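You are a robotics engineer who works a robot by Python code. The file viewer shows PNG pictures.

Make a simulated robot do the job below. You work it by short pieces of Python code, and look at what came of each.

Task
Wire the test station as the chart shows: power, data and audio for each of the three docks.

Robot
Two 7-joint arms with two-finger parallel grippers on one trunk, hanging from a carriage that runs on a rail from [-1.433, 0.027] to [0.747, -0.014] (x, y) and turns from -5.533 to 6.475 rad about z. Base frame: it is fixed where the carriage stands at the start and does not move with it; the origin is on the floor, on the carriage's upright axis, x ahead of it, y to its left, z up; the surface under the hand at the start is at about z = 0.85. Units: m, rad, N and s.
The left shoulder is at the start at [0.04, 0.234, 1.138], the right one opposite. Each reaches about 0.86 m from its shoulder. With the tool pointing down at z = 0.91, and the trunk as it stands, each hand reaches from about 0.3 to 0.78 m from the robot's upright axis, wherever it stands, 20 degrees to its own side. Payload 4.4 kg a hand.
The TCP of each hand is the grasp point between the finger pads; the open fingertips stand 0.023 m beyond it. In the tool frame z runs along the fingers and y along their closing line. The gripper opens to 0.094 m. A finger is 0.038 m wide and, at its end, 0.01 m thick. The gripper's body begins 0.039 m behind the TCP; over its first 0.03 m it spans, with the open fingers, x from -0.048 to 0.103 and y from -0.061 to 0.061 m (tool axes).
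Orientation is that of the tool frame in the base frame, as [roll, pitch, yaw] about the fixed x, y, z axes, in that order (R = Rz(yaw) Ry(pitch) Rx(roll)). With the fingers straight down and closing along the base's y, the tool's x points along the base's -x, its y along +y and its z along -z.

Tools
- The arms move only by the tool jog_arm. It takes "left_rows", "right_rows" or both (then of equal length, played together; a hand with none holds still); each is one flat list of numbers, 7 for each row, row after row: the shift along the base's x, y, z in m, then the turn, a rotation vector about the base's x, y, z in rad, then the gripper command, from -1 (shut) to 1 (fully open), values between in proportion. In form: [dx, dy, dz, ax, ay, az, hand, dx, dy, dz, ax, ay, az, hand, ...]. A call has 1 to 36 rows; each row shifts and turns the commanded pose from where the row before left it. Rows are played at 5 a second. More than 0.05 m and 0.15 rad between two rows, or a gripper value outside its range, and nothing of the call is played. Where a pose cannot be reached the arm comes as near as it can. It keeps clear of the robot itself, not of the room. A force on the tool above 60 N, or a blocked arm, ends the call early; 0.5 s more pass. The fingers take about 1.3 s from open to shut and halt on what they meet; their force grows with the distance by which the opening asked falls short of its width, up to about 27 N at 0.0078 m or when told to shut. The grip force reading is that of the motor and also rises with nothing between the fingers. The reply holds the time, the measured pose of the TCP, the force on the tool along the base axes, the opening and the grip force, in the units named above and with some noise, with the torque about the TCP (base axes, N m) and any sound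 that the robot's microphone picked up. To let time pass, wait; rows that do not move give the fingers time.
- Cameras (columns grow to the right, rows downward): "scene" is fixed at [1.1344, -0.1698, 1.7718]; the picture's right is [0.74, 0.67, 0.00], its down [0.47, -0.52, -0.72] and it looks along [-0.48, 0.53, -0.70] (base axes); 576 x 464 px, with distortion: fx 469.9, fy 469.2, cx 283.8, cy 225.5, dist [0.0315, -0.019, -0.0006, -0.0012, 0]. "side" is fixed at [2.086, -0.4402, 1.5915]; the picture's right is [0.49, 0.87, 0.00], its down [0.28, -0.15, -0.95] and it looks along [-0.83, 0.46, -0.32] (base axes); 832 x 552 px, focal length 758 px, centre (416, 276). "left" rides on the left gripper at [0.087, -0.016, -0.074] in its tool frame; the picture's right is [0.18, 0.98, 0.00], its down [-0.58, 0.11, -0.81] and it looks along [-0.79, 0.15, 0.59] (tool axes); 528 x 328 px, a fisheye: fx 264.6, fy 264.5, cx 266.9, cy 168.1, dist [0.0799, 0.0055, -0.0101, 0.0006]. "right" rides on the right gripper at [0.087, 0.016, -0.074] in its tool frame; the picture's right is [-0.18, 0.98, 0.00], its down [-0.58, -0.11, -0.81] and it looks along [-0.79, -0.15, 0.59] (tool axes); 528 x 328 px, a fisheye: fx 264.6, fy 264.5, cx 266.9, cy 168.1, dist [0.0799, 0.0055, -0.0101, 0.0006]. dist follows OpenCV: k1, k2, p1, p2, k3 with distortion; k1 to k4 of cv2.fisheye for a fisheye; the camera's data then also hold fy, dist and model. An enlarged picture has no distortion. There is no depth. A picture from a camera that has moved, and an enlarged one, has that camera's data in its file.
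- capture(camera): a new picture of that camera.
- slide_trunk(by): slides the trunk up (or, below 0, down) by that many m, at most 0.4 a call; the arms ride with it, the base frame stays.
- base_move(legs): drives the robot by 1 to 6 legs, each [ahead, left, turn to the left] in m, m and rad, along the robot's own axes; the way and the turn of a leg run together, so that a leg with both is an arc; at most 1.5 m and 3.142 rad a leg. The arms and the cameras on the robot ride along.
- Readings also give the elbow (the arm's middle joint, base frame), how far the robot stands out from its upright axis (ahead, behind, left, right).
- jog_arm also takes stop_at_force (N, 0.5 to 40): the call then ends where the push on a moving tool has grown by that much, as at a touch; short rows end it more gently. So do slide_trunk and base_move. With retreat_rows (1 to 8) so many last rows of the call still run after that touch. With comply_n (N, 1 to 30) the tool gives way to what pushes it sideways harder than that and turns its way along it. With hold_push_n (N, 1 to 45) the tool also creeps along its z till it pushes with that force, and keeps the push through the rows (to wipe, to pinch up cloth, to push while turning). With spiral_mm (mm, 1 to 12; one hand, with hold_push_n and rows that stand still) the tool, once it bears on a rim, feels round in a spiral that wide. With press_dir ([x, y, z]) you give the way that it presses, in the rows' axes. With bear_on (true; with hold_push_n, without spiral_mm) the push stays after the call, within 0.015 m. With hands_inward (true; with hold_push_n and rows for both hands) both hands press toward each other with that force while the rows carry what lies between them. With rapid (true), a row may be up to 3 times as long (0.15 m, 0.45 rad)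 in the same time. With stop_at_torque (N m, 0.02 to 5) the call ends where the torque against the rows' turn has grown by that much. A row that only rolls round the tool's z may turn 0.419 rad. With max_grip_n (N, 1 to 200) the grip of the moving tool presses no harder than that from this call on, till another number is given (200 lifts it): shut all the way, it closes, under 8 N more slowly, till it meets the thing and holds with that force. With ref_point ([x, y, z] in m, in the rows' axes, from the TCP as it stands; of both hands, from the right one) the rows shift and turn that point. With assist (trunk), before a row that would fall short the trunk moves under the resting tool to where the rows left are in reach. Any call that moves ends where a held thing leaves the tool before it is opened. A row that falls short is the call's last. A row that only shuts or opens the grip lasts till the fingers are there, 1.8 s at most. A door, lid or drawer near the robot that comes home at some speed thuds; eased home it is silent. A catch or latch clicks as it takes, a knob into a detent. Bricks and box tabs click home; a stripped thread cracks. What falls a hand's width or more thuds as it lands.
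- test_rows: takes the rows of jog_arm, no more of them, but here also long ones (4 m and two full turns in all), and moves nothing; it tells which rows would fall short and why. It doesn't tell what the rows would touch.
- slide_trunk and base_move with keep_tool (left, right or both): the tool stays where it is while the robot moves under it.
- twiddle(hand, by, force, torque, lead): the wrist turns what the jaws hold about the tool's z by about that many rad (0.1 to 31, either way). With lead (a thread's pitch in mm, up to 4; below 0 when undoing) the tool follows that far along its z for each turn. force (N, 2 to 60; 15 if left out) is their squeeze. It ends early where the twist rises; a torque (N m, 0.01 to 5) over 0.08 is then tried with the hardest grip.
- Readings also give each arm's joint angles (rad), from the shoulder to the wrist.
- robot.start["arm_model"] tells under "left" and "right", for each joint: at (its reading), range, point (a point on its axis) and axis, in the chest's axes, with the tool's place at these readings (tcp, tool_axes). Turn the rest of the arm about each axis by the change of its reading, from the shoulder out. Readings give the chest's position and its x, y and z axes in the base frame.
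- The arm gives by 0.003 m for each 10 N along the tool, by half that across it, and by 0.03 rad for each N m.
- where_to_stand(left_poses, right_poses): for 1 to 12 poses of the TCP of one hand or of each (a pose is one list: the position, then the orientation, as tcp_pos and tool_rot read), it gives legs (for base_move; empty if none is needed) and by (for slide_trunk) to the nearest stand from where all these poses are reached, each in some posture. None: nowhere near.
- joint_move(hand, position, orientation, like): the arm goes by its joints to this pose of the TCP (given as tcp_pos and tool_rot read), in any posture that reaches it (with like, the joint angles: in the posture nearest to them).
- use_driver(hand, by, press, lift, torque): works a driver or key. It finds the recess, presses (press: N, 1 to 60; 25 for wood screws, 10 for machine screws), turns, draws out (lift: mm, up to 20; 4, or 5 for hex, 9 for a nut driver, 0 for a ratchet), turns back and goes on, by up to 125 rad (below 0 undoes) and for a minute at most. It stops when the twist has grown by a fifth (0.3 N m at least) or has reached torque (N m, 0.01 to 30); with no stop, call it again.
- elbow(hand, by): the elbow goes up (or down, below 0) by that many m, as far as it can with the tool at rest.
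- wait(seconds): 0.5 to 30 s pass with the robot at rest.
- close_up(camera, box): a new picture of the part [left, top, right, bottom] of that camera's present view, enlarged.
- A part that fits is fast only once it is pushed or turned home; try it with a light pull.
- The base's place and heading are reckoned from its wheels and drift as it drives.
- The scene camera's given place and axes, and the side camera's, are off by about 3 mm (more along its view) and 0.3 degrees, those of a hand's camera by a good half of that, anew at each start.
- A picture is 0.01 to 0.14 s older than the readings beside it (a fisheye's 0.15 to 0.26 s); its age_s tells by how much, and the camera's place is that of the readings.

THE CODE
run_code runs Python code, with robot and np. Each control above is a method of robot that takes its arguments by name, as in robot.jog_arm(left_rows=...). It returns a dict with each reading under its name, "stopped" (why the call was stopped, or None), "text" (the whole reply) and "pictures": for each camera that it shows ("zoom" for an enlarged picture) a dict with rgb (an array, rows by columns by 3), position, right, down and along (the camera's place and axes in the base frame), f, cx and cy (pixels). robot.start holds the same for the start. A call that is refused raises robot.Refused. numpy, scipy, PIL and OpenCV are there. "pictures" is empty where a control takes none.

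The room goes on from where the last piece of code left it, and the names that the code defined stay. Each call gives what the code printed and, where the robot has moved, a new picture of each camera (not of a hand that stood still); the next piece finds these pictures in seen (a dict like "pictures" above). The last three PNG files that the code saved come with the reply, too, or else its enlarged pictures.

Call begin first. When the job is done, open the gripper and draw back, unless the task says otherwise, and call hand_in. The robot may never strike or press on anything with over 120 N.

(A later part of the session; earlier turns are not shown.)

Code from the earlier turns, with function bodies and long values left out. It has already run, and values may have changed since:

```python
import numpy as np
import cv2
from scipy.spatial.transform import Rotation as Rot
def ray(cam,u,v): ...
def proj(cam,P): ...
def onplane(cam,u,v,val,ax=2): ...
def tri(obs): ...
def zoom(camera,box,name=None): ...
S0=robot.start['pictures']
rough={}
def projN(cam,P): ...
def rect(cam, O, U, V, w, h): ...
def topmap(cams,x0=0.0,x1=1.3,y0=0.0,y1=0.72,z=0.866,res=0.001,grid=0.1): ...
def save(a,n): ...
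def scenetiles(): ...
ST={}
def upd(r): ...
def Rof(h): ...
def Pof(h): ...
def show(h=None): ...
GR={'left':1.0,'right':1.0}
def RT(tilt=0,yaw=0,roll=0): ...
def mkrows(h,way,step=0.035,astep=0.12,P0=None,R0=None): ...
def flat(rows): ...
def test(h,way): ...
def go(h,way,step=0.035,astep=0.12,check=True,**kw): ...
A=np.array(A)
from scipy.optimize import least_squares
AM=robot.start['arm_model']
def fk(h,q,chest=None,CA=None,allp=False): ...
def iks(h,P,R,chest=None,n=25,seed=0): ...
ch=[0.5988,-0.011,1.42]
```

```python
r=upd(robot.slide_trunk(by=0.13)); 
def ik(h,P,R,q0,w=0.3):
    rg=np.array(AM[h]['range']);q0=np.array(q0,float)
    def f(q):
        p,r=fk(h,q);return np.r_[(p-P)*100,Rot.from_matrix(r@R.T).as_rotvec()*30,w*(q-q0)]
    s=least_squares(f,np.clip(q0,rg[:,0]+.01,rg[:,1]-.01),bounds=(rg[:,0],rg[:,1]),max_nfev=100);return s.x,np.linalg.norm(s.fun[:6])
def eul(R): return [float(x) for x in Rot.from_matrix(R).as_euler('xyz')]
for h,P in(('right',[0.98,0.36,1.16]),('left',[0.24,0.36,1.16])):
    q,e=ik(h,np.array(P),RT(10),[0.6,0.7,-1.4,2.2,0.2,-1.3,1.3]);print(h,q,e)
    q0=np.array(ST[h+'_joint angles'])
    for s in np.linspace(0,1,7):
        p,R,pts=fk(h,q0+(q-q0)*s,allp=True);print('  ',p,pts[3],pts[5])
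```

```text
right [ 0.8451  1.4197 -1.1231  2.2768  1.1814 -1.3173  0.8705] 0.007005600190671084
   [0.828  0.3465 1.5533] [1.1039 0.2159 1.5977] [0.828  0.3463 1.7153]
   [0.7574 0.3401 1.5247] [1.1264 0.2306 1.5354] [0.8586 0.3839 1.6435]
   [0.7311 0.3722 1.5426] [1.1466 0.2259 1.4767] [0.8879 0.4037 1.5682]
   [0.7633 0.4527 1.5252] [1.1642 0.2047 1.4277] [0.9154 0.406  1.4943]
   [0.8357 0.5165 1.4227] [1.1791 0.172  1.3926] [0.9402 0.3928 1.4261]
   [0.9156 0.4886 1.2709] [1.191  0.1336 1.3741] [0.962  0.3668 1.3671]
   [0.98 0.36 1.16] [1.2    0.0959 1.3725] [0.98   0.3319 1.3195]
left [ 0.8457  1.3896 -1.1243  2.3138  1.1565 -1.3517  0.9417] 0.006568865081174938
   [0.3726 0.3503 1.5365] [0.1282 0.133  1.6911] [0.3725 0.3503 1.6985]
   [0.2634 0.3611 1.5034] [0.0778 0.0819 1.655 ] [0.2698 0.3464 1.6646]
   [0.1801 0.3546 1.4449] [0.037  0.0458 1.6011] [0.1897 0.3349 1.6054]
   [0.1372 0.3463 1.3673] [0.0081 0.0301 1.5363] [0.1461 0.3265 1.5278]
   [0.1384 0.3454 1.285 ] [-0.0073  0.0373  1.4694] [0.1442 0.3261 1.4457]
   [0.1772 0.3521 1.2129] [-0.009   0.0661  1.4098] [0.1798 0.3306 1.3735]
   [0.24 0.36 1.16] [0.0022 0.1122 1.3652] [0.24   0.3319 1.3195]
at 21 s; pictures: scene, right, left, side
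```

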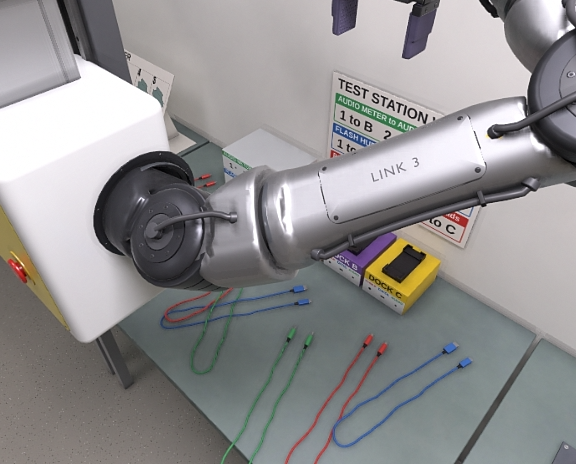

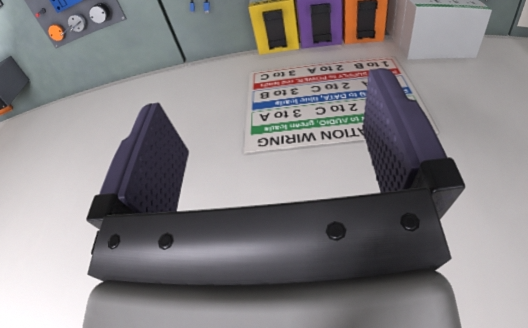

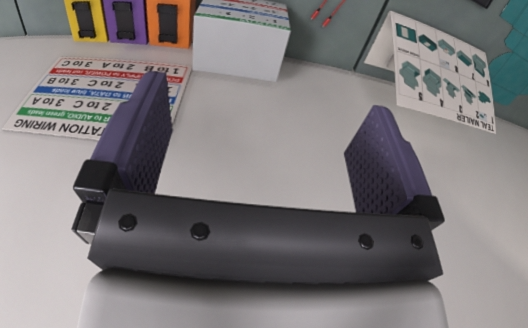

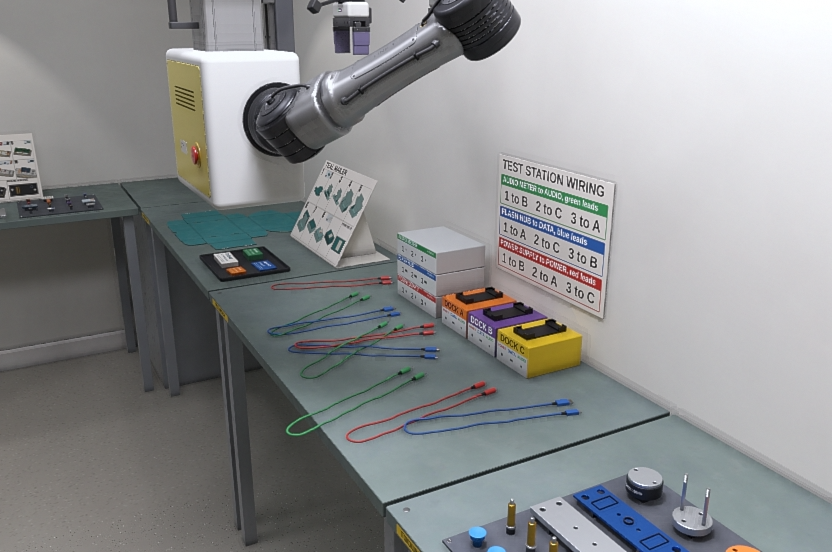

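```python
for h,P in(('right',[0.98,0.36,1.16]),('left',[0.24,0.36,1.16])):
    q,e=ik(h,np.array(P),RT(10),[0.6,0.7,-1.4,2.2,0.2,-1.3,1.3])
    try:
        r=upd(robot.joint_move(hand=h,position=P,orientation=eul(RT(10)),like=[float(x) for x in q])); show(h)
    except robot.Refused as e: print(e)
for h in('left','right'):
    for x in (0.2,0.37,0.47,0.6,0.73,0.89,1.05):
        x0=Pof(h)[0]
        print(h,x,test(h,[([x0,0.38,1.0],RT(30)),([x,0.38,1.0],RT(30)),([x,0.36,0.89],RT(30)),([x,0.46,0.89],RT(30))])[:150])
```

```text
right [0.9806 0.3597 1.1589] [-3.14   0.172 -1.573] F [0.2, 0.2, 0.1] w 0.0942 g 0.1 q [0.864, 1.426, -1.133, 2.281, 1.194, -1.323, 0.869] el [1.2013, 0.0953, 1.3746]
t 26.0 stopped None
left [0.241  0.3604 1.1601] [ 3.14   0.172 -1.569] F [-0.7, 0.3, 0.6] w 0.094 g 0.1 q [0.78, 1.381, -1.058, 2.316, 1.147, -1.365, 0.942] el [0.0016, 0.1101, 1.3612]
t 29.9 stopped None
left 0.2 every row is in reach
left 0.37 every row is in reach
left 0.47 every row is in reach
left 0.6 every row is in reach
left 0.73 every row is in reach
left 0.89 left hand would fall short: row 12, 13, 14, 15, 16 (row 12: the arm would meet the robot's body; short by 0.034 m and 0.0 rad; no clear posture reache
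left 1.05 left hand would fall short: row 12, 13, 14, 15, 16, 17, 18 (row 12: the arm would meet the robot's body; short by 0.05 m and 0.0 rad; no clear posture
right 0.2 right hand would fall short: row 11, 12, 13, 14, 15, 16 (row 11: the arm would meet the robot's body; short by 0.069 m and 0.0 rad; no clear posture r
right 0.37 right hand would fall short: row 12, 13, 14 (row 12: the arm would meet the robot's body; short by 0.018 m and 0.0 rad; the last pose is in reach with
right 0.47 every row is in reach
right 0.6 every row is in reach
right 0.73 every row is in reach
right 0.89 every row is in reach
right 1.05 every row is in reach
at 30 s; pictures: scene, right, left, side
```

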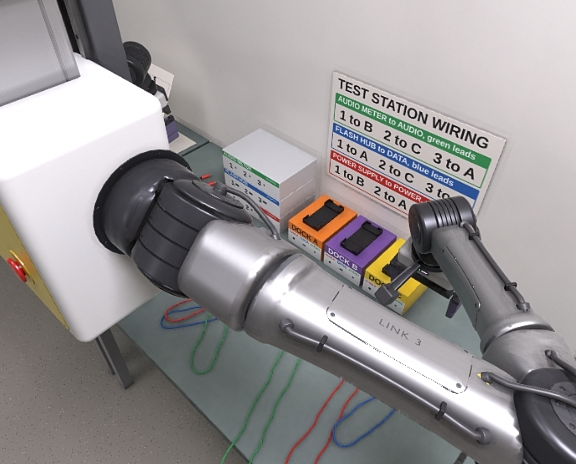

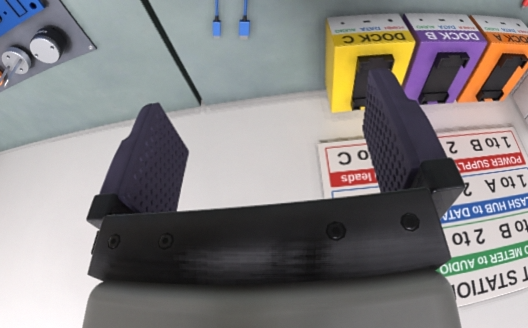

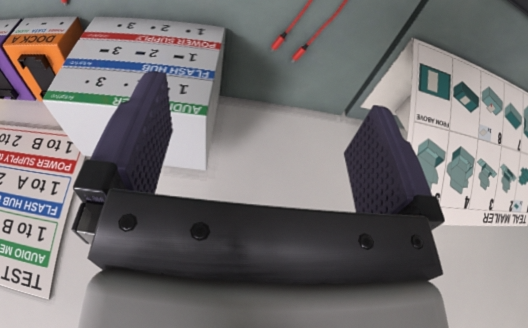

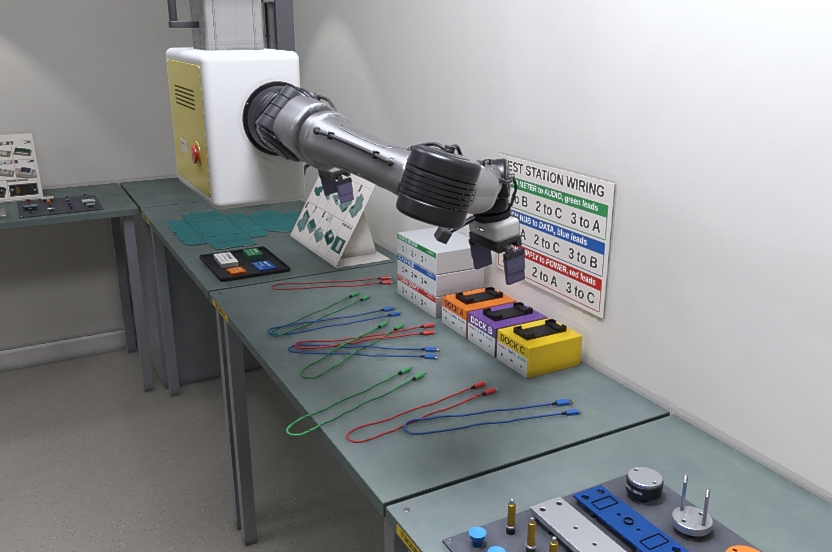

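```python
go('right',[([0.98,0.40,1.0],RT(0))]); 
go('left',[([0.28,0.37,1.05],RT(20)),([0.42,0.37,0.98],RT(30))]); upd(robot.wait(seconds=0.5)); show()
u,v=proj(S0['side'],Pof('right')+[0,0,0.05])
z=zoom('side',[u-75,v-55,u+75,v+55],'b.png')
P=Pof('right')
im=rect(z,[P[0]+0.057,P[1]-0.15,P[2]+0.17],[0,0.00025,0],[0,0,-0.00025],1000,900)
for k in range(0,1000,40):
    for j in range(0,900,40): cv2.drawMarker(im,(k,j),(255,255,0),cv2.MARKER_CROSS,3,1)
cv2.drawMarker(im,(600,680),(255,0,0),cv2.MARKER_CROSS,15,1)
save(im,'a.png')
```

```text
left [0.418  0.3692 0.979 ] [-3.139  0.527 -1.574] F [0.7, -0.7, -0.6] w 0.094 g 0.0 q [0.508, 0.806, -1.321, 2.126, 0.164, -1.335, 1.361] el [0.1165, 0.176, 1.1741]
right [0.9796 0.4005 1.0006] [ 3.138  0.004 -1.572] F [0.3, 0.5, -1.4] w 0.0942 g 0.1 q [0.703, 1.131, -1.22, 1.845, 1.103, -1.237, 0.721] el [1.16, 0.1518, 1.2816]
t 34.3 stopped None
at 34 s; pictures: scene, right, left, side, b.png, a.png
```

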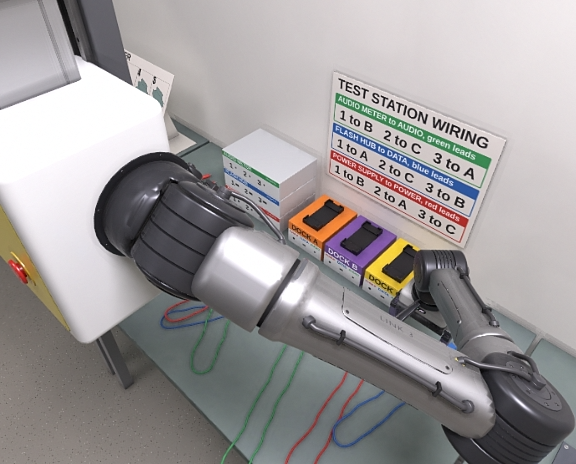

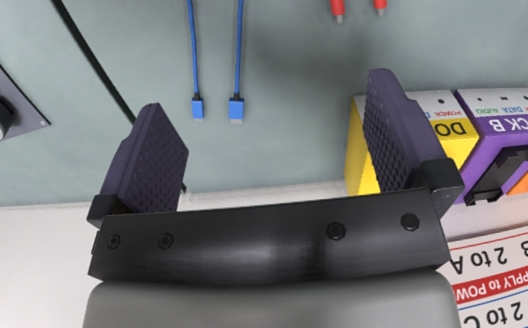

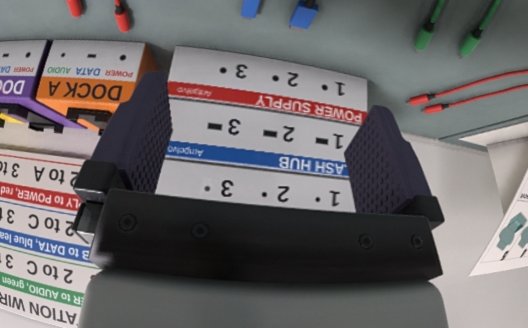

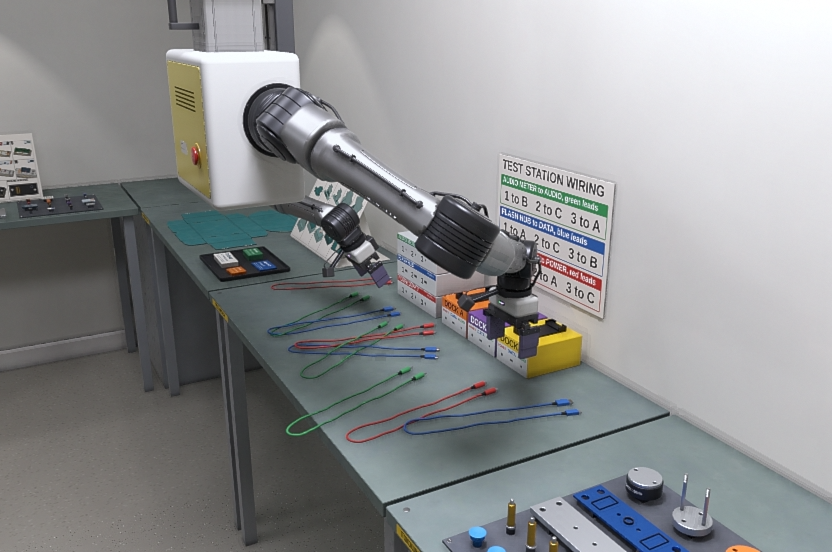

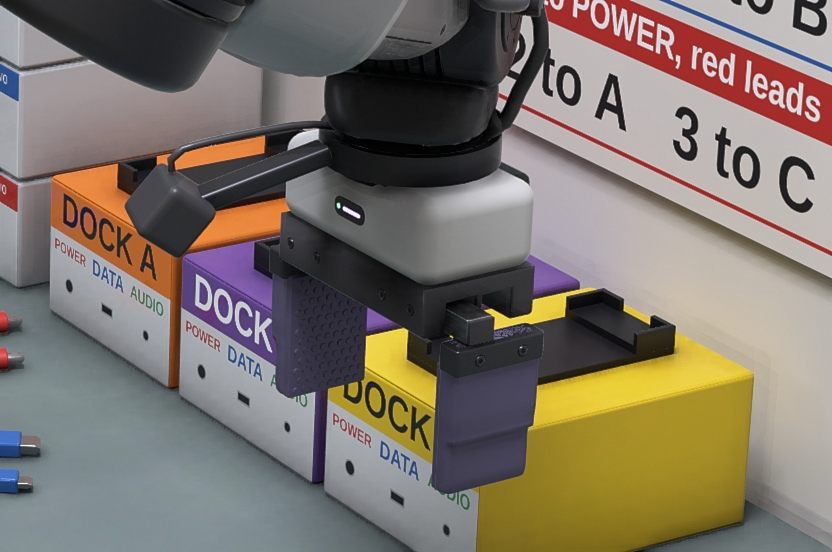

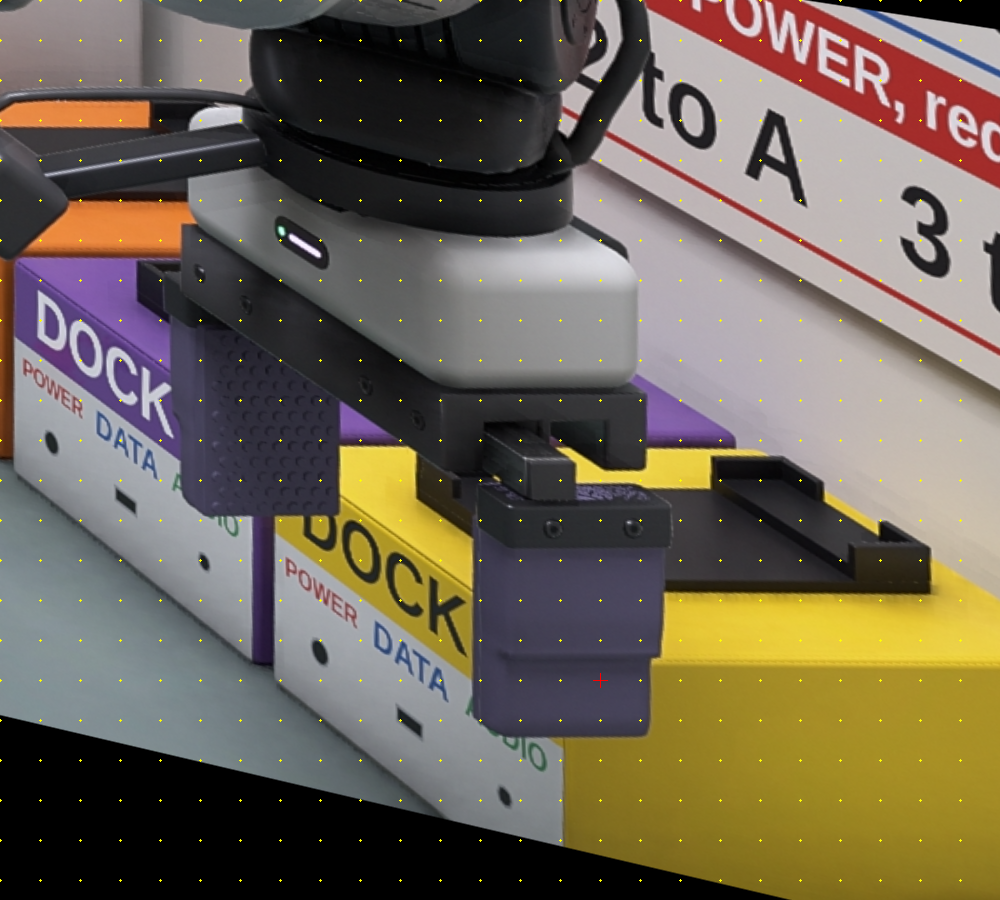

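```python
def camrel(h,c):
    R=Rof(h);P=Pof(h);return R.T@(c['position']-P),R.T@np.array([c['right'],c['down'],c['along']]).T
for i in range(6):
    d=0.004*(1 if i%2==0 else -1)
    r=upd(robot.jog_arm(left_rows=[d,0,0,0,0,0,1])); p1=Pof('left'); c1=r['pictures'].get('left')
    r=upd(robot.wait(seconds=0.5))
    c=robot.capture(camera='left')['pictures']['left']
    t,Rc=camrel('left',c)
    print(p1,Pof('left'),ST['left_tool_rot'],'cam',c['position'],c['along'],t,Rc[:,2],'fk',fk('left',ST['left_joint angles'])[0],ST['chest position'])
z=zoom('left',[190,100,360,205],'a.png');print({a:b for a,b in z.items() if a!='rgb'},z['rgb'].shape)
z=zoom('left',[225,105,313,160],'b.png');print({a:b for a,b in z.items() if a!='rgb'},z['rgb'].shape)
```

```text
[0.422  0.3688 0.9807] [0.4218 0.3683 0.9796] [-3.139, 0.527, -1.574] cam [0.4385 0.2567 1.0003] [-0.145   0.983  -0.1129] [ 0.086  -0.0172 -0.0739] [-0.7924  0.1497  0.5914] fk [0.4232 0.3676 0.9801] [0.5988, -0.0126, 1.4166]
[0.4187 0.37   0.9797] [0.4188 0.3701 0.9797] [-3.139, 0.527, -1.574] cam [0.4364 0.2569 1.0007] [-0.146   0.9829 -0.1122] [ 0.0872 -0.0182 -0.075 ] [-0.7927  0.1507  0.5907] fk [0.4198 0.3679 0.9797] [0.5988, -0.0126, 1.4166]
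[0.424  0.3692 0.9808] [0.4237 0.3691 0.9808] [-3.139, 0.527, -1.574] cam [0.4403 0.2566 1.0008] [-0.1445  0.9832 -0.1118] [ 0.0871 -0.0172 -0.0738] [-0.7932  0.1492  0.5905] fk [0.4236 0.3681 0.9799] [0.5988, -0.0126, 1.4166]
[0.4191 0.371  0.9808] [0.4192 0.3706 0.9807] [-3.139, 0.527, -1.574] cam [0.4372 0.2564 0.9998] [-0.1451  0.983  -0.1127] [ 0.089  -0.0186 -0.0739] [-0.7925  0.1498  0.5912] fk [0.4199 0.3679 0.9791] [0.5988, -0.0126, 1.4166]
[0.4227 0.3707 0.9801] [0.4227 0.3707 0.9801] [-3.139, 0.527, -1.574] cam [0.4403 0.2562 1.0007] [-0.1444  0.9831 -0.1127] [ 0.0886 -0.0182 -0.0753] [-0.7926  0.1491  0.5912] fk [0.4229 0.3683 0.9792] [0.5988, -0.0126, 1.4166]
[0.4204 0.3707 0.9804] [0.4205 0.3707 0.9804] [-3.139, 0.527, -1.574] cam [0.437  0.2587 1.0002] [-0.145   0.9831 -0.1111] [ 0.0868 -0.017  -0.0734] [-0.7934  0.1497  0.5898] fk [0.4207 0.3688 0.9799] [0.5988, -0.0126, 1.4166]
{'position': array([0.437 , 0.2587, 1.0002]), 'right': array([-0.9833, -0.1557, -0.0942]), 'down': array([-0.1099,  0.0956,  0.9894]), 'along': array([-0.145 ,  0.9831, -0.1111]), 'f': 786.0, 'cx': 237.2, 'cy': 313.1, 'age_s': 0.22} (528, 528, 3)
{'position': array([0.437 , 0.2587, 1.0002]), 'right': array([-0.9833, -0.1557, -0.0942]), 'down': array([-0.1099,  0.0956,  0.9894]), 'along': array([-0.145 ,  0.9831, -0.1111]), 'f': 1552.9, 'cx': 251.0, 'cy': 476.9, 'age_s': 0.22} (528, 528, 3)
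at 41 s; pictures: scene, side, a.png, b.png
```

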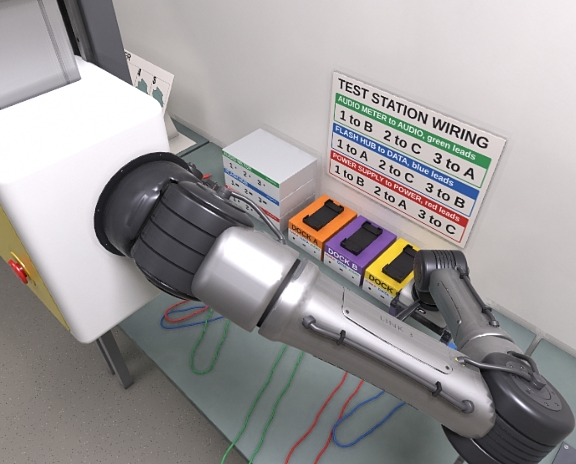

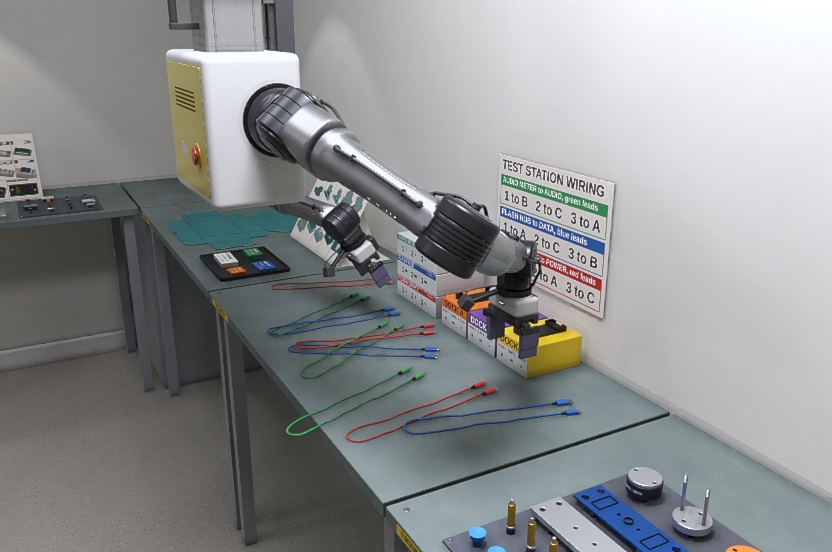

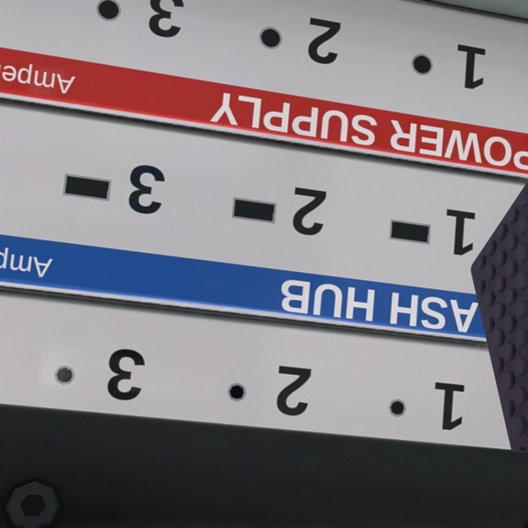

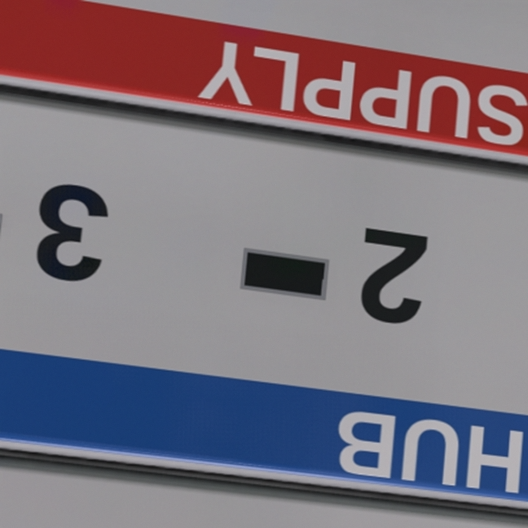

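```python
import time
def cap(h): return robot.capture(camera=h)['pictures'][h]
def zoomat(h,P,half=44,c=None,name=None):
    c=c or cap(h); u,v=proj(c,P); H,W=c['rgb'].shape[:2]
    if not(0<=u<W and 0<=v<H): return None
    l=int(np.clip(u-half,0,W-2*half));t=int(np.clip(v-half,0,H-2*half))
    return zoom(h,[l,t,l+2*half,t+2*half],name)
def panelview(z,P,w=0.03,hh=0.02,res=0.0001):
    n=int(round(w/res));m=int(round(hh/res))
    return rect(z,[P[0]-w/2,P[1],P[2]+hh/2],[res,0,0],[0,0,-res],n,m)
def gam(im,g=0.5): return (255*(im/255.)**g).astype(np.uint8)
c=cap('left'); t0=time.time(); ims=[]
for k in ['a1','a2','a3','d1','d2','d3','p1','p2','p3']:
    z=zoomat('left',rough[k],c=c); ims.append(gam(panelview(z,rough[k],0.04,0.03)))
print(time.time()-t0)
save(np.vstack([np.hstack(ims[i:i+3]) for i in(0,3,6)]),'a.png')
```

```text
7.013335943222046
at 41 s; pictures: a.png
```

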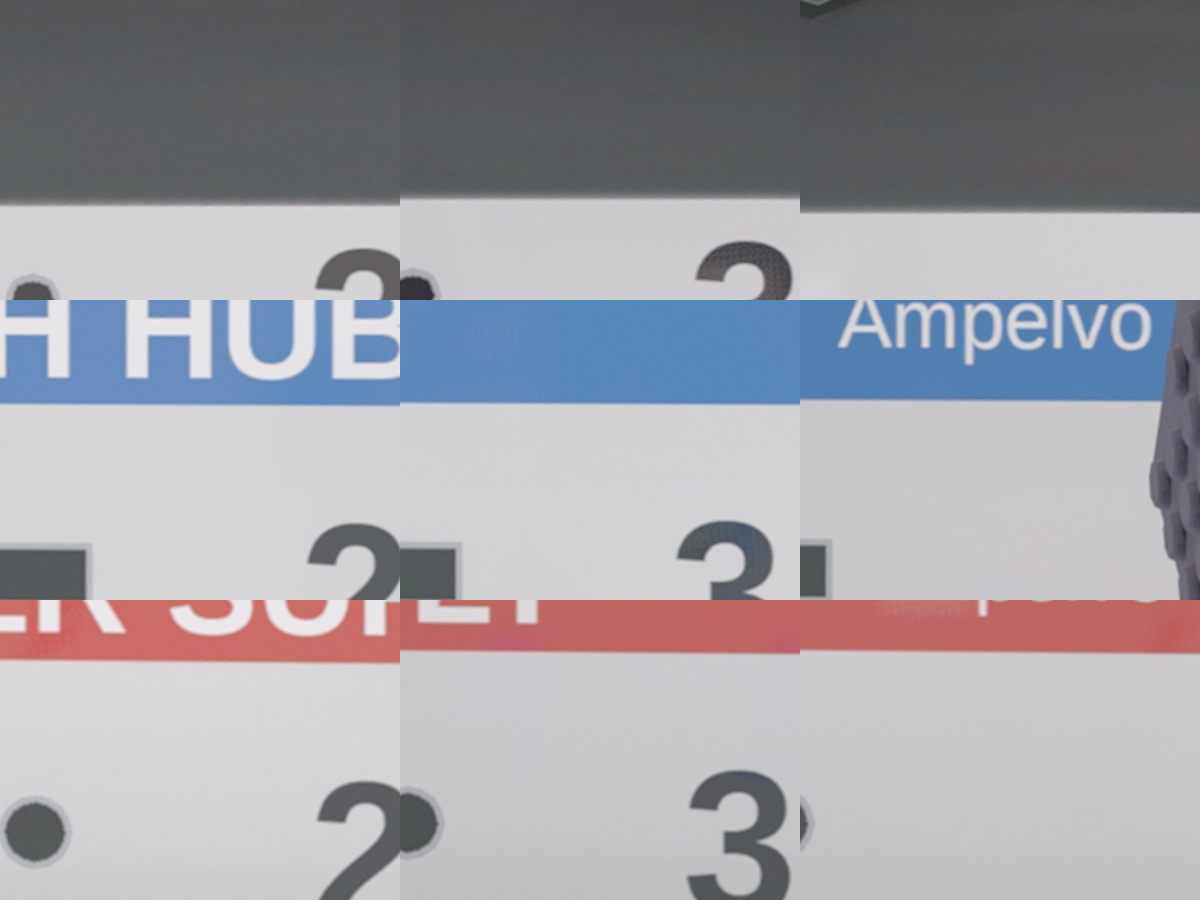

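```python
SK=['a1','a2','a3','d1','d2','d3','p1','p2','p3','Ap','Ad','Aa','Bp','Bd','Ba','Cp','Cd','Ca']
def stype(k):
    if k[0] in 'ABC': return {'p':'p','d':'C','a':'a'}[k[1]]
    return {'p':'p','d':'A','a':'a'}[k[0]]
SZ={'p':(6.0,6.0),'a':(4.1,4.1),'A':(12.6,5.1),'C':(8.9,3.1)}
def detect(z,k,P,win=0.008,dbg=False):
    res=0.0001;w=2*win+0.016;hh=2*win+0.008
    im=panelview(z,P,w,hh,res); g=im.astype(np.float32).max(2)
    g=cv2.GaussianBlur(g,(0,0),1.5)
    bg=np.percentile(g,70)
    if bg<30: return None
    m=(g<0.55*bg).astype(np.uint8)
    n,lab,st,cen=cv2.connectedComponentsWithStats(m)
    sw,sh=SZ[stype(k)];best=None
    for i in range(1,n):
        x,y,bw,bh,a=st[i]
        if x==0 or y==0 or x+bw==m.shape[1] or y+bh==m.shape[0]: continue
        if not(0.75*sw<bw/10<1.3*sw and 0.7*sh<bh/10<1.45*sh and a>0.66*bw*bh): continue
        # refine threshold locally
        mk=(lab==i).astype(np.uint8); ring=(cv2.dilate(mk,np.ones((11,11)))>0)&~(cv2.dilate(mk,np.ones((7,7)))>0)
        lo=np.median(g[cv2.erode(mk,np.ones((9,9)))>0]);hi=np.median(g[ring])
        m2=(g<(lo+hi)/2)&(cv2.dilate(mk,np.ones((9,9)))>0); yy,xx=np.nonzero(m2)
        if len(xx)==0: continue
        Q=np.array([P[0]-w/2+xx.mean()*res,P[1],P[2]+hh/2-yy.mean()*res]);d=np.linalg.norm(Q-P)
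        if d<win*1.3 and(best is None or d<best[0]): best=(d,Q,bw/10,bh/10)
    return best
def cax(c): return np.array([c['right'],c['down'],c['along']]).T
def orth(M):
    u,s,vt=np.linalg.svd(M);return u@vt
SOC={k:rough[k]+np.array([-0.018,0,-0.011]) for k in SK}
CAL={'left':(np.zeros(3),np.zeros(3)),'right':(np.zeros(3),np.zeros(3))}
def corr(h,c):
    rv,t=CAL[h];A=orth(cax(c));A2=A@Rot.from_rotvec(rv).as_matrix();d=dict(c)
    d['position']=c['position']+A@t;d['right'],d['down'],d['along']=A2.T;return d
def observe(h,keys=SK,half=80,win=0.008,verbose=True):
    c=cap(h);cc=corr(h,c);H,W=c['rgb'].shape[:2];obs={};todo=[]
    for k in keys:
        u,v=proj(cc,SOC[k])
        if 12<u<W-12 and 8<v<215 and np.linalg.norm(SOC[k]-c['position'])<0.42: todo.append((k,u,v))
    while todo:
        k0,u0,v0=min(todo,key=lambda a:a[1])
        grp=[a for a in todo if a[1]-u0<2*half-40 and abs(a[2]-v0)<2*half-40]
        vs=np.array([a[2] for a in grp])
        if np.ptp(vs)>2*half-40: grp=[a for a in grp if abs(a[2]-v0)<half-20]
        us=np.array([a[1] for a in grp]);vs=np.array([a[2] for a in grp])
        uc,vc=(us.min()+us.max())/2,(vs.min()+vs.max())/2;hf=int(max(44,np.ptp(us)/2+24,np.ptp(vs)/2+24))
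        l=int(np.clip(uc-hf,0,W-2*hf));t=int(np.clip(vc-hf,0,H-2*hf))
        z=corr(h,zoom(h,[l,t,l+2*hf,t+2*hf]))
        for a in grp:
            todo.remove(a);b=detect(z,a[0],SOC[a[0]],win)
            if b is not None:
                d=cax(z).T@(b[1]-z['position']);obs[a[0]]=d/np.linalg.norm(d)
                if verbose: print('  ',a[0],np.round((b[1]-SOC[a[0]])*1000,1),b[2:])
    return dict(h=h,pos=np.array(c['position']),A=orth(cax(c)),obs=obs,tcp=Pof(h),R=Rof(h),q=np.array(ST[h+'_joint angles']),fk=fk(h,ST[h+'_joint angles']))
VIEWS=[]
VIEWS.append(observe('left'))
save(np.zeros((8,8,3),np.uint8),'a.png')
```

```text
   Ap [-8.8  0.   4. ] (np.float64(6.2), np.float64(6.1))
   a1 [ 1.2  0.  -4.1] (np.float64(4.4), np.float64(4.2))
   a2 [-0.7  0.  -3.5] (np.float64(4.3), np.float64(4.2))
   a3 [-4.9  0.  -4.9] (np.float64(4.1), np.float64(4.0))
   d2 [-2.4  0.  -1.4] (np.float64(12.3), np.float64(5.4))
   d1 [ 0.5  0.  -1.5] (np.float64(12.3), np.float64(5.4))
   d3 [-5.5  0.  -1.1] (np.float64(12.4), np.float64(5.4))
   p1 [1.4 0.  2.8] (np.float64(6.2), np.float64(6.1))
   p2 [-1.2  0.   3.7] (np.float64(6.2), np.float64(6.0))
   p3 [-4.2  0.   3.7] (np.float64(6.2), np.float64(6.1))
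at 41 s; pictures: a.png
```

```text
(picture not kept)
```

```python
def bundle(views,fitcal=True,verbose=True):
    keys=[k for k in SK if any(k in v['obs'] for v in views)]
    x0=np.r_[np.concatenate([SOC[k] for k in keys]),np.r_[CAL['left'][0],CAL['left'][1],CAL['right'][0],CAL['right'][1]],np.zeros(6*len(views))]
    nk=3*len(keys);ix={k:i for i,k in enumerate(keys)}
    def f(x,split=False):
        P=x[:nk].reshape(-1,3);c=x[nk:nk+12].reshape(2,6);e=x[nk+12:].reshape(-1,6);r=[];ro=[]
        for v,ee in zip(views,e):
            cc=c[0 if v['h']=='left' else 1]
            A=Rot.from_rotvec(ee[:3]).as_matrix()@v['A'];pos=v['pos']+ee[3:]+A@cc[3:];A=A@Rot.from_rotvec(cc[:3]).as_matrix()
            for k,d in v['obs'].items():
                q=A.T@(P[ix[k]]-pos);q/=np.linalg.norm(q);ro.append((q-d)/0.0004)
            r.append(ee[:3]/0.001);r.append(ee[3:]/0.0006)
        for j in(0,1): r.append(c[j,:3]/0.004);r.append(c[j,3:]/0.002)
        ym=P[:,1].mean()
        r.append((P[:,1]-ym)/0.02)
        if split: return np.array(ro),e
        return np.concatenate(ro+r)
    s=least_squares(f,x0,loss='soft_l1',f_scale=2.0,x_scale=1e-3);x=s.x
    for k in keys: SOC[k]=x[3*ix[k]:3*ix[k]+3].copy()
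    CAL['left']=(x[nk:nk+3].copy(),x[nk+3:nk+6].copy());CAL['right']=(x[nk+6:nk+9].copy(),x[nk+9:nk+12].copy())
    ro,e=f(x,True)
    if verbose:
        print('rms mrad',np.sqrt((ro**2).sum(1).mean())*0.4,'max',np.sqrt((ro**2).sum(1).max())*0.4,'pose err rms',np.sqrt((e**2).mean(0))*1000)
        for k in keys: print(k,SOC[k],sum(k in v['obs'] for v in views))
        print(CAL)
    return e
v=VIEWS[0]
for k in SK:
    SOC[k]=SOC[k]+[0,0.012,0]
for k,d in v['obs'].items():
    d=v['A']@d;SOC[k]=v['pos']+d*(SOC[k][1]-v['pos'][1])/d[1]
for k in SK[10:]: SOC[k]=SOC['Ap']+rough[k]-rough['Ap']
for P,R in [([0.36,0.39,0.97],RT(25,-25)),([0.50,0.39,0.97],RT(25,20)),([0.44,0.42,1.03],RT(8,0))]:
    go('left',[(P,R)]);upd(robot.wait(seconds=0.5));VIEWS.append(observe('left'));print()
e=bundle(VIEWS)
```

```text
d3 [-3.7  0.  -0.7] (np.float64(13.2), np.float64(5.7))
   p3 [-3.1  0.  -1. ] (np.float64(6.6), np.float64(6.4))
   Aa [-0.1  0.   0.1] (np.float64(4.6), np.float64(4.3))
   d1 [-4.1  0.  -0.6] (np.float64(13.0), np.float64(5.7))
   d2 [-4.   0.  -0.6] (np.float64(13.1), np.float64(5.7))
   p1 [-4.   0.  -0.8] (np.float64(6.6), np.float64(6.4))
   p2 [-3.8  0.  -0.8] (np.float64(6.6), np.float64(6.5))

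   Ad [4.9 0.  0.6] (np.float64(9.5), np.float64(3.6))
   Aa [5.4 0.  1.5] (np.float64(4.6), np.float64(4.4))
   Bp [8.7 0.  3.4] (np.float64(6.7), np.float64(6.4))
   d3 [4.9 0.  0.3] (np.float64(12.9), np.float64(5.7))
   p3 [4.3 0.  0.1] (np.float64(6.5), np.float64(6.4))
   Ap [4.  0.  0.2] (np.float64(6.5), np.float64(6.4))
   d1 [4.8 0.  0.2] (np.float64(12.8), np.float64(5.6))
   d2 [4.8 0.  0.3] (np.float64(12.8), np.float64(5.7))
   p1 [4.6 0.  0.1] (np.float64(6.4), np.float64(6.4))
   p2 [4.6 0.  0.2] (np.float64(6.5), np.float64(6.4))

   Ap [0.4 0.  5.1] (np.float64(6.4), np.float64(6.1))
   Ad [1.2 0.  4.9] (np.float64(9.4), np.float64(3.5))
   Aa [1.4 0.  5.7] (np.float64(4.4), np.float64(4.1))
   Bp [6.3 0.  5.5] (np.float64(6.6), np.float64(6.2))
   Bd [5.6 0.  5.3] (np.float64(9.7), np.float64(3.5))
   a2 [2.1 0.  5. ] (np.float64(4.5), np.float64(4.4))
   a3 [1.6 0.  5.2] (np.float64(4.5), np.float64(4.4))
   d2 [2.2 0.  6.3] (np.float64(12.8), np.float64(5.7))
   d3 [1.5 0.  6.1] (np.float64(12.8), np.float64(5.7))
   p1 [2.8 0.  7.1] (np.float64(6.3), np.float64(6.2))
   p2 [2.1 0.  6.8] (np.float64(6.4), np.float64(6.3))
   p3 [1.3 0.  6. ] (np.float64(6.3), np.float64(6.3))

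rms mrad 0.07558356887467411 max 0.14587554951830525 pose err rms [0.3445 0.3361 0.4631 0.1602 0.6435 0.3078]
a1 [0.3432 0.51   0.9972] 1
a2 [0.3974 0.5115 0.9972] 2
a3 [0.4527 0.5102 0.9972] 2
d1 [0.3422 0.5129 0.9364] 3
d2 [0.3975 0.5117 0.9364] 4
d3 [0.4528 0.5105 0.9364] 4
p1 [0.3423 0.513  0.8756] 4
p2 [0.3975 0.5118 0.8757] 4
p3 [0.4528 0.5107 0.8756] 4
Ap [0.5612 0.5082 0.8728] 3
Ad [0.5984 0.5074 0.8728] 2
Aa [0.6355 0.5065 0.8728] 3
Bp [0.6867 0.5054 0.8729] 2
Bd [0.7316 0.51   0.8664] 1
{'left': (array([-0.0008, -0.0029, -0.0018]), array([ 0.0009, -0.0003, -0.0003])), 'right': (array([0., 0., 0.]), array([ 0.,  0., -0.]))}
at 47 s; pictures: scene, left, side, 133_zoom.png, 134_zoom.png, 135_zoom.png
```

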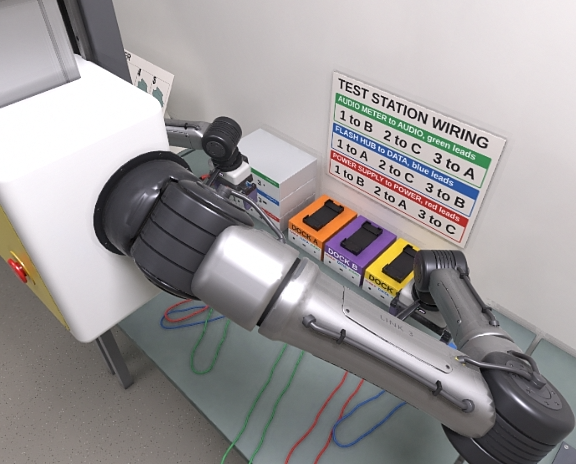

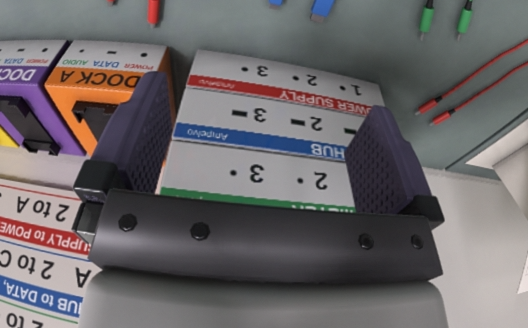

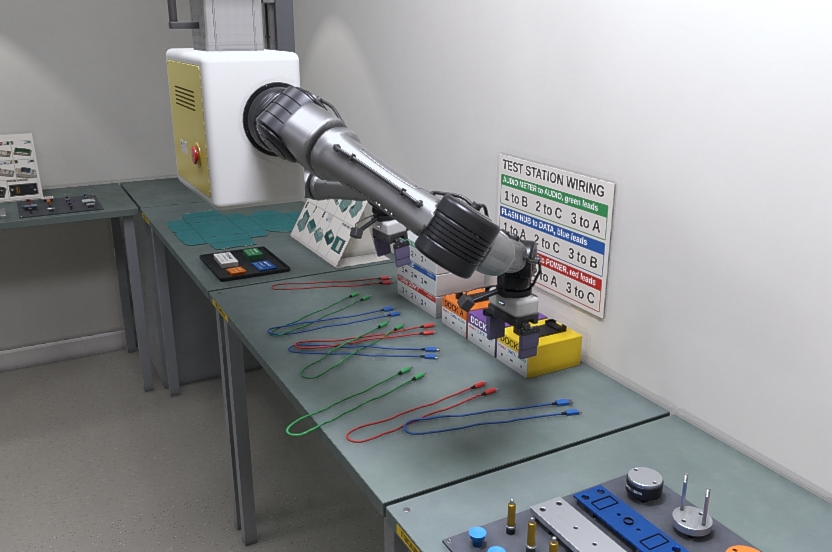

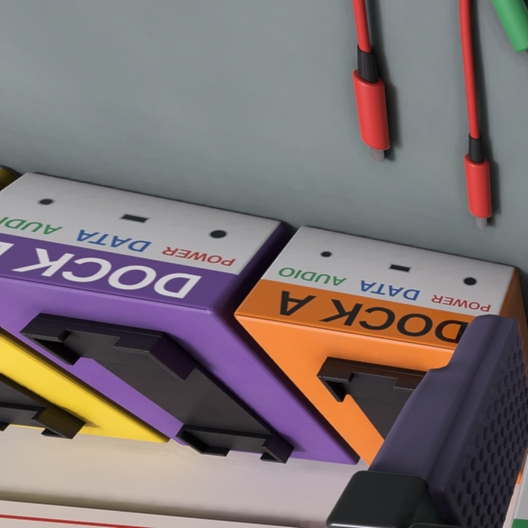

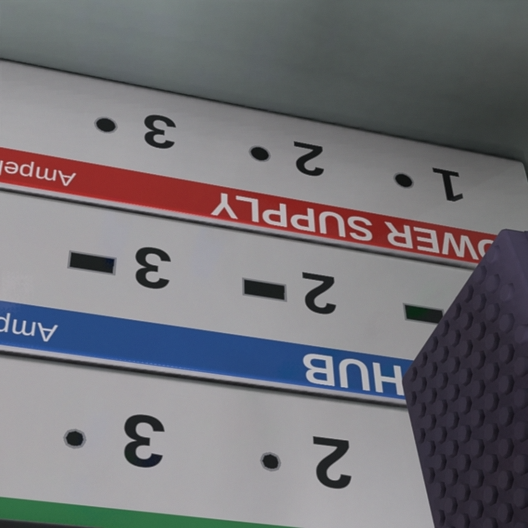

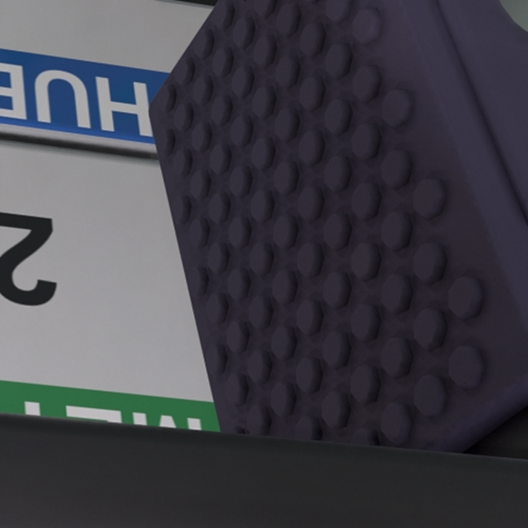

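```python
du=np.array([0.0372,-0.0008,0])
SOC['Bd']=SOC['Bp']+du;SOC['Ba']=SOC['Bp']+2*du;SOC['Cp']=2*SOC['Bp']-SOC['Ap'];SOC['Cd']=SOC['Cp']+du;SOC['Ca']=SOC['Cp']+2*du
SOC['a1']=SOC['d1']+SOC['a2']-SOC['d2']
def look(h,P,R,via=[],**kw):
    go(h,via+[(P,R)]);upd(robot.wait(seconds=0.5));v=observe(h,verbose=False,**kw);VIEWS.append(v);print(h,list(v['obs']));return v
look('left',[0.60,0.42,0.96],RT(20,0))
look('left',[0.66,0.44,0.99],RT(10,-20))
look('left',[0.38,0.42,1.02],RT(25,0))
go('left',[([0.25,0.38,1.08],RT(10))])
look('right',[0.86,0.42,0.96],RT(20,0))
look('right',[0.86,0.42,0.98],RT(15,30))
look('right',[0.72,0.42,0.97],RT(15,-25))
look('right',[0.68,0.42,0.97],RT(20,10))
look('right',[0.54,0.41,1.0],RT(15,20))
e=bundle(VIEWS); save(np.zeros((8,8,3),np.uint8),'a.png')
```

```text
left ['Bd', 'Ba', 'Cp', 'Ad', 'Aa', 'p3', 'Ap', 'd1', 'd2', 'p1', 'p2']
left ['Ba', 'Cd', 'Ca', 'Aa', 'Bp', 'Bd', 'Ap', 'Ad', 'p3']
left ['Ap', 'Ad', 'Aa', 'a2', 'd2', 'p2', 'p3', 'a1', 'd1', 'p1']
right ['Cp', 'Cd', 'Ca', 'Aa', 'Bp', 'Bd']
right ['Cp', 'Cd', 'Ca', 'Ap', 'Bd', 'Ba']
right ['Ba', 'Cp', 'Cd', 'Ca', 'Aa', 'Bp', 'Bd', 'Ap', 'Ad']
right ['Ba', 'Cp', 'Cd', 'Ca', 'Aa', 'Bp', 'Bd', 'Ad', 'a3', 'd3', 'p2', 'p3']
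right ['Aa', 'Bp', 'Bd', 'Ba', 'Ap', 'Ad', 'd3', 'p3']
rms mrad 0.11972230270730827 max 0.26798246322181823 pose err rms [0.3068 0.5896 0.5221 0.3372 0.4433 0.3466]
a1 [0.3428 0.5133 0.9975] 2
a2 [0.3979 0.5121 0.9975] 3
a3 [0.4529 0.5111 0.9974] 3
d1 [0.3429 0.5132 0.9371] 5
d2 [0.3979 0.5121 0.937 ] 6
d3 [0.4529 0.511  0.937 ] 6
p1 [0.3428 0.5133 0.8766] 6
p2 [0.3979 0.5121 0.8766] 7
p3 [0.4528 0.511  0.8766] 9
Ap [0.5607 0.5088 0.8737] 9
Ad [0.5976 0.508  0.8737] 8
Aa [0.6346 0.5073 0.8736] 10
Bp [0.6854 0.5063 0.8736] 7
Bd [0.7223 0.5054 0.8737] 8
Ba [0.7591 0.5046 0.8737] 6
Cp [0.8097 0.5036 0.8738] 5
Cd [0.8465 0.5028 0.8738] 5
Ca [0.8832 0.502  0.8738] 5
{'left': (array([-0.    ,  0.0002, -0.001 ]), array([-0.0002,  0.0001,  0.0009])), 'right': (array([-0.0031,  0.0015,  0.0008]), array([-0.0005,  0.0008,  0.0024]))}
at 65 s; pictures: scene, right, left, side, a.png
```

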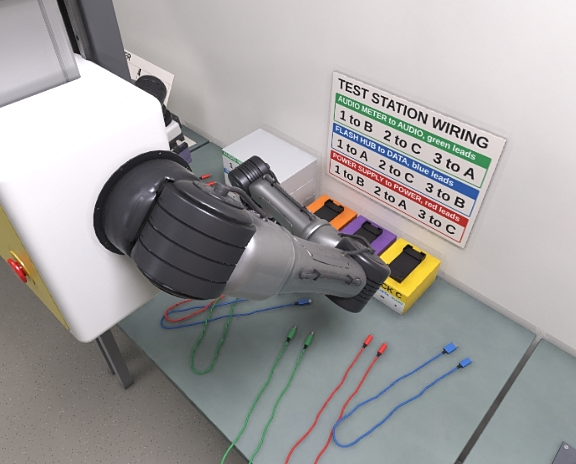

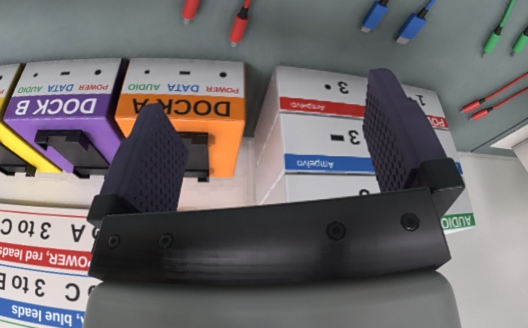

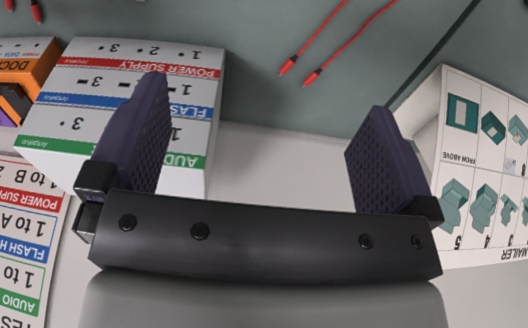

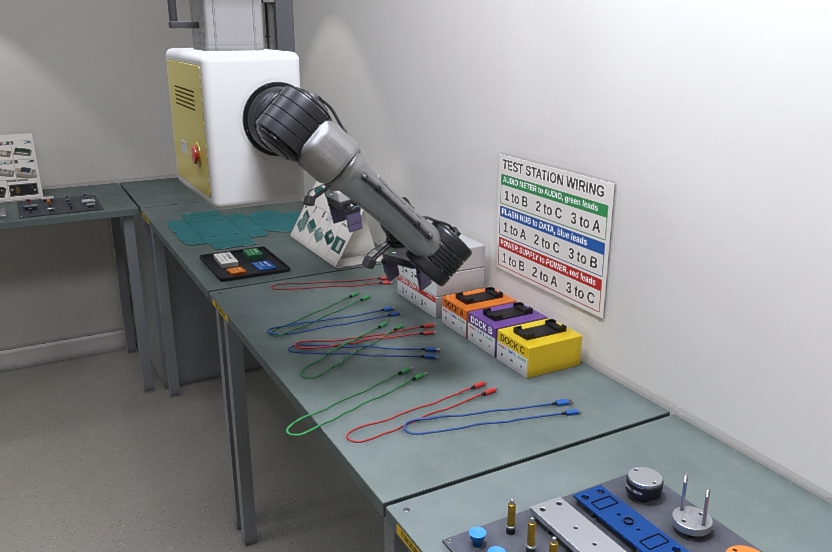

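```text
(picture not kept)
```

```python
def dummy(): save(np.zeros((4,4,3),np.uint8),'a.png')
YAW=np.degrees(np.arctan2(SOC['Ca'][1]-SOC['p1'][1],SOC['Ca'][0]-SOC['p1'][0]));print(YAW)
NRM=Rot.from_euler('z',YAW,degrees=True).apply([0,1,0]);LAT=Rot.from_euler('z',YAW,degrees=True).apply([1,0,0]);UP=np.array([0,0,1.])
z=corr('right',zoomat('right',SOC['Ad'],60))
im=rect(z,SOC['Ad']-0.07*LAT+0.04*UP,LAT*0.0002,-UP*0.0002,700,400)
for j in range(0,400,25): cv2.line(im,(0,j),(15,j),(255,255,0),1);cv2.putText(im,'%.0f'%((SOC['Ad'][2]+0.04-j*0.0002)*1000),(18,j+4),0,0.35,(255,255,0),1)
save(im,'a.png')
go('right',[([0.70,0.40,1.02],RT(10)),([1.0,0.46,0.98],RT(0))]);upd(robot.wait(seconds=0.5))
c=corr('right',cap('right'))
save(topmap([c],0.8,1.15,0.3,0.6,0.855,0.0005,0.05),'b.png')
```

```text
-1.1949019663533809
at 69 s; pictures: scene, right, side, a.png, b.png
```

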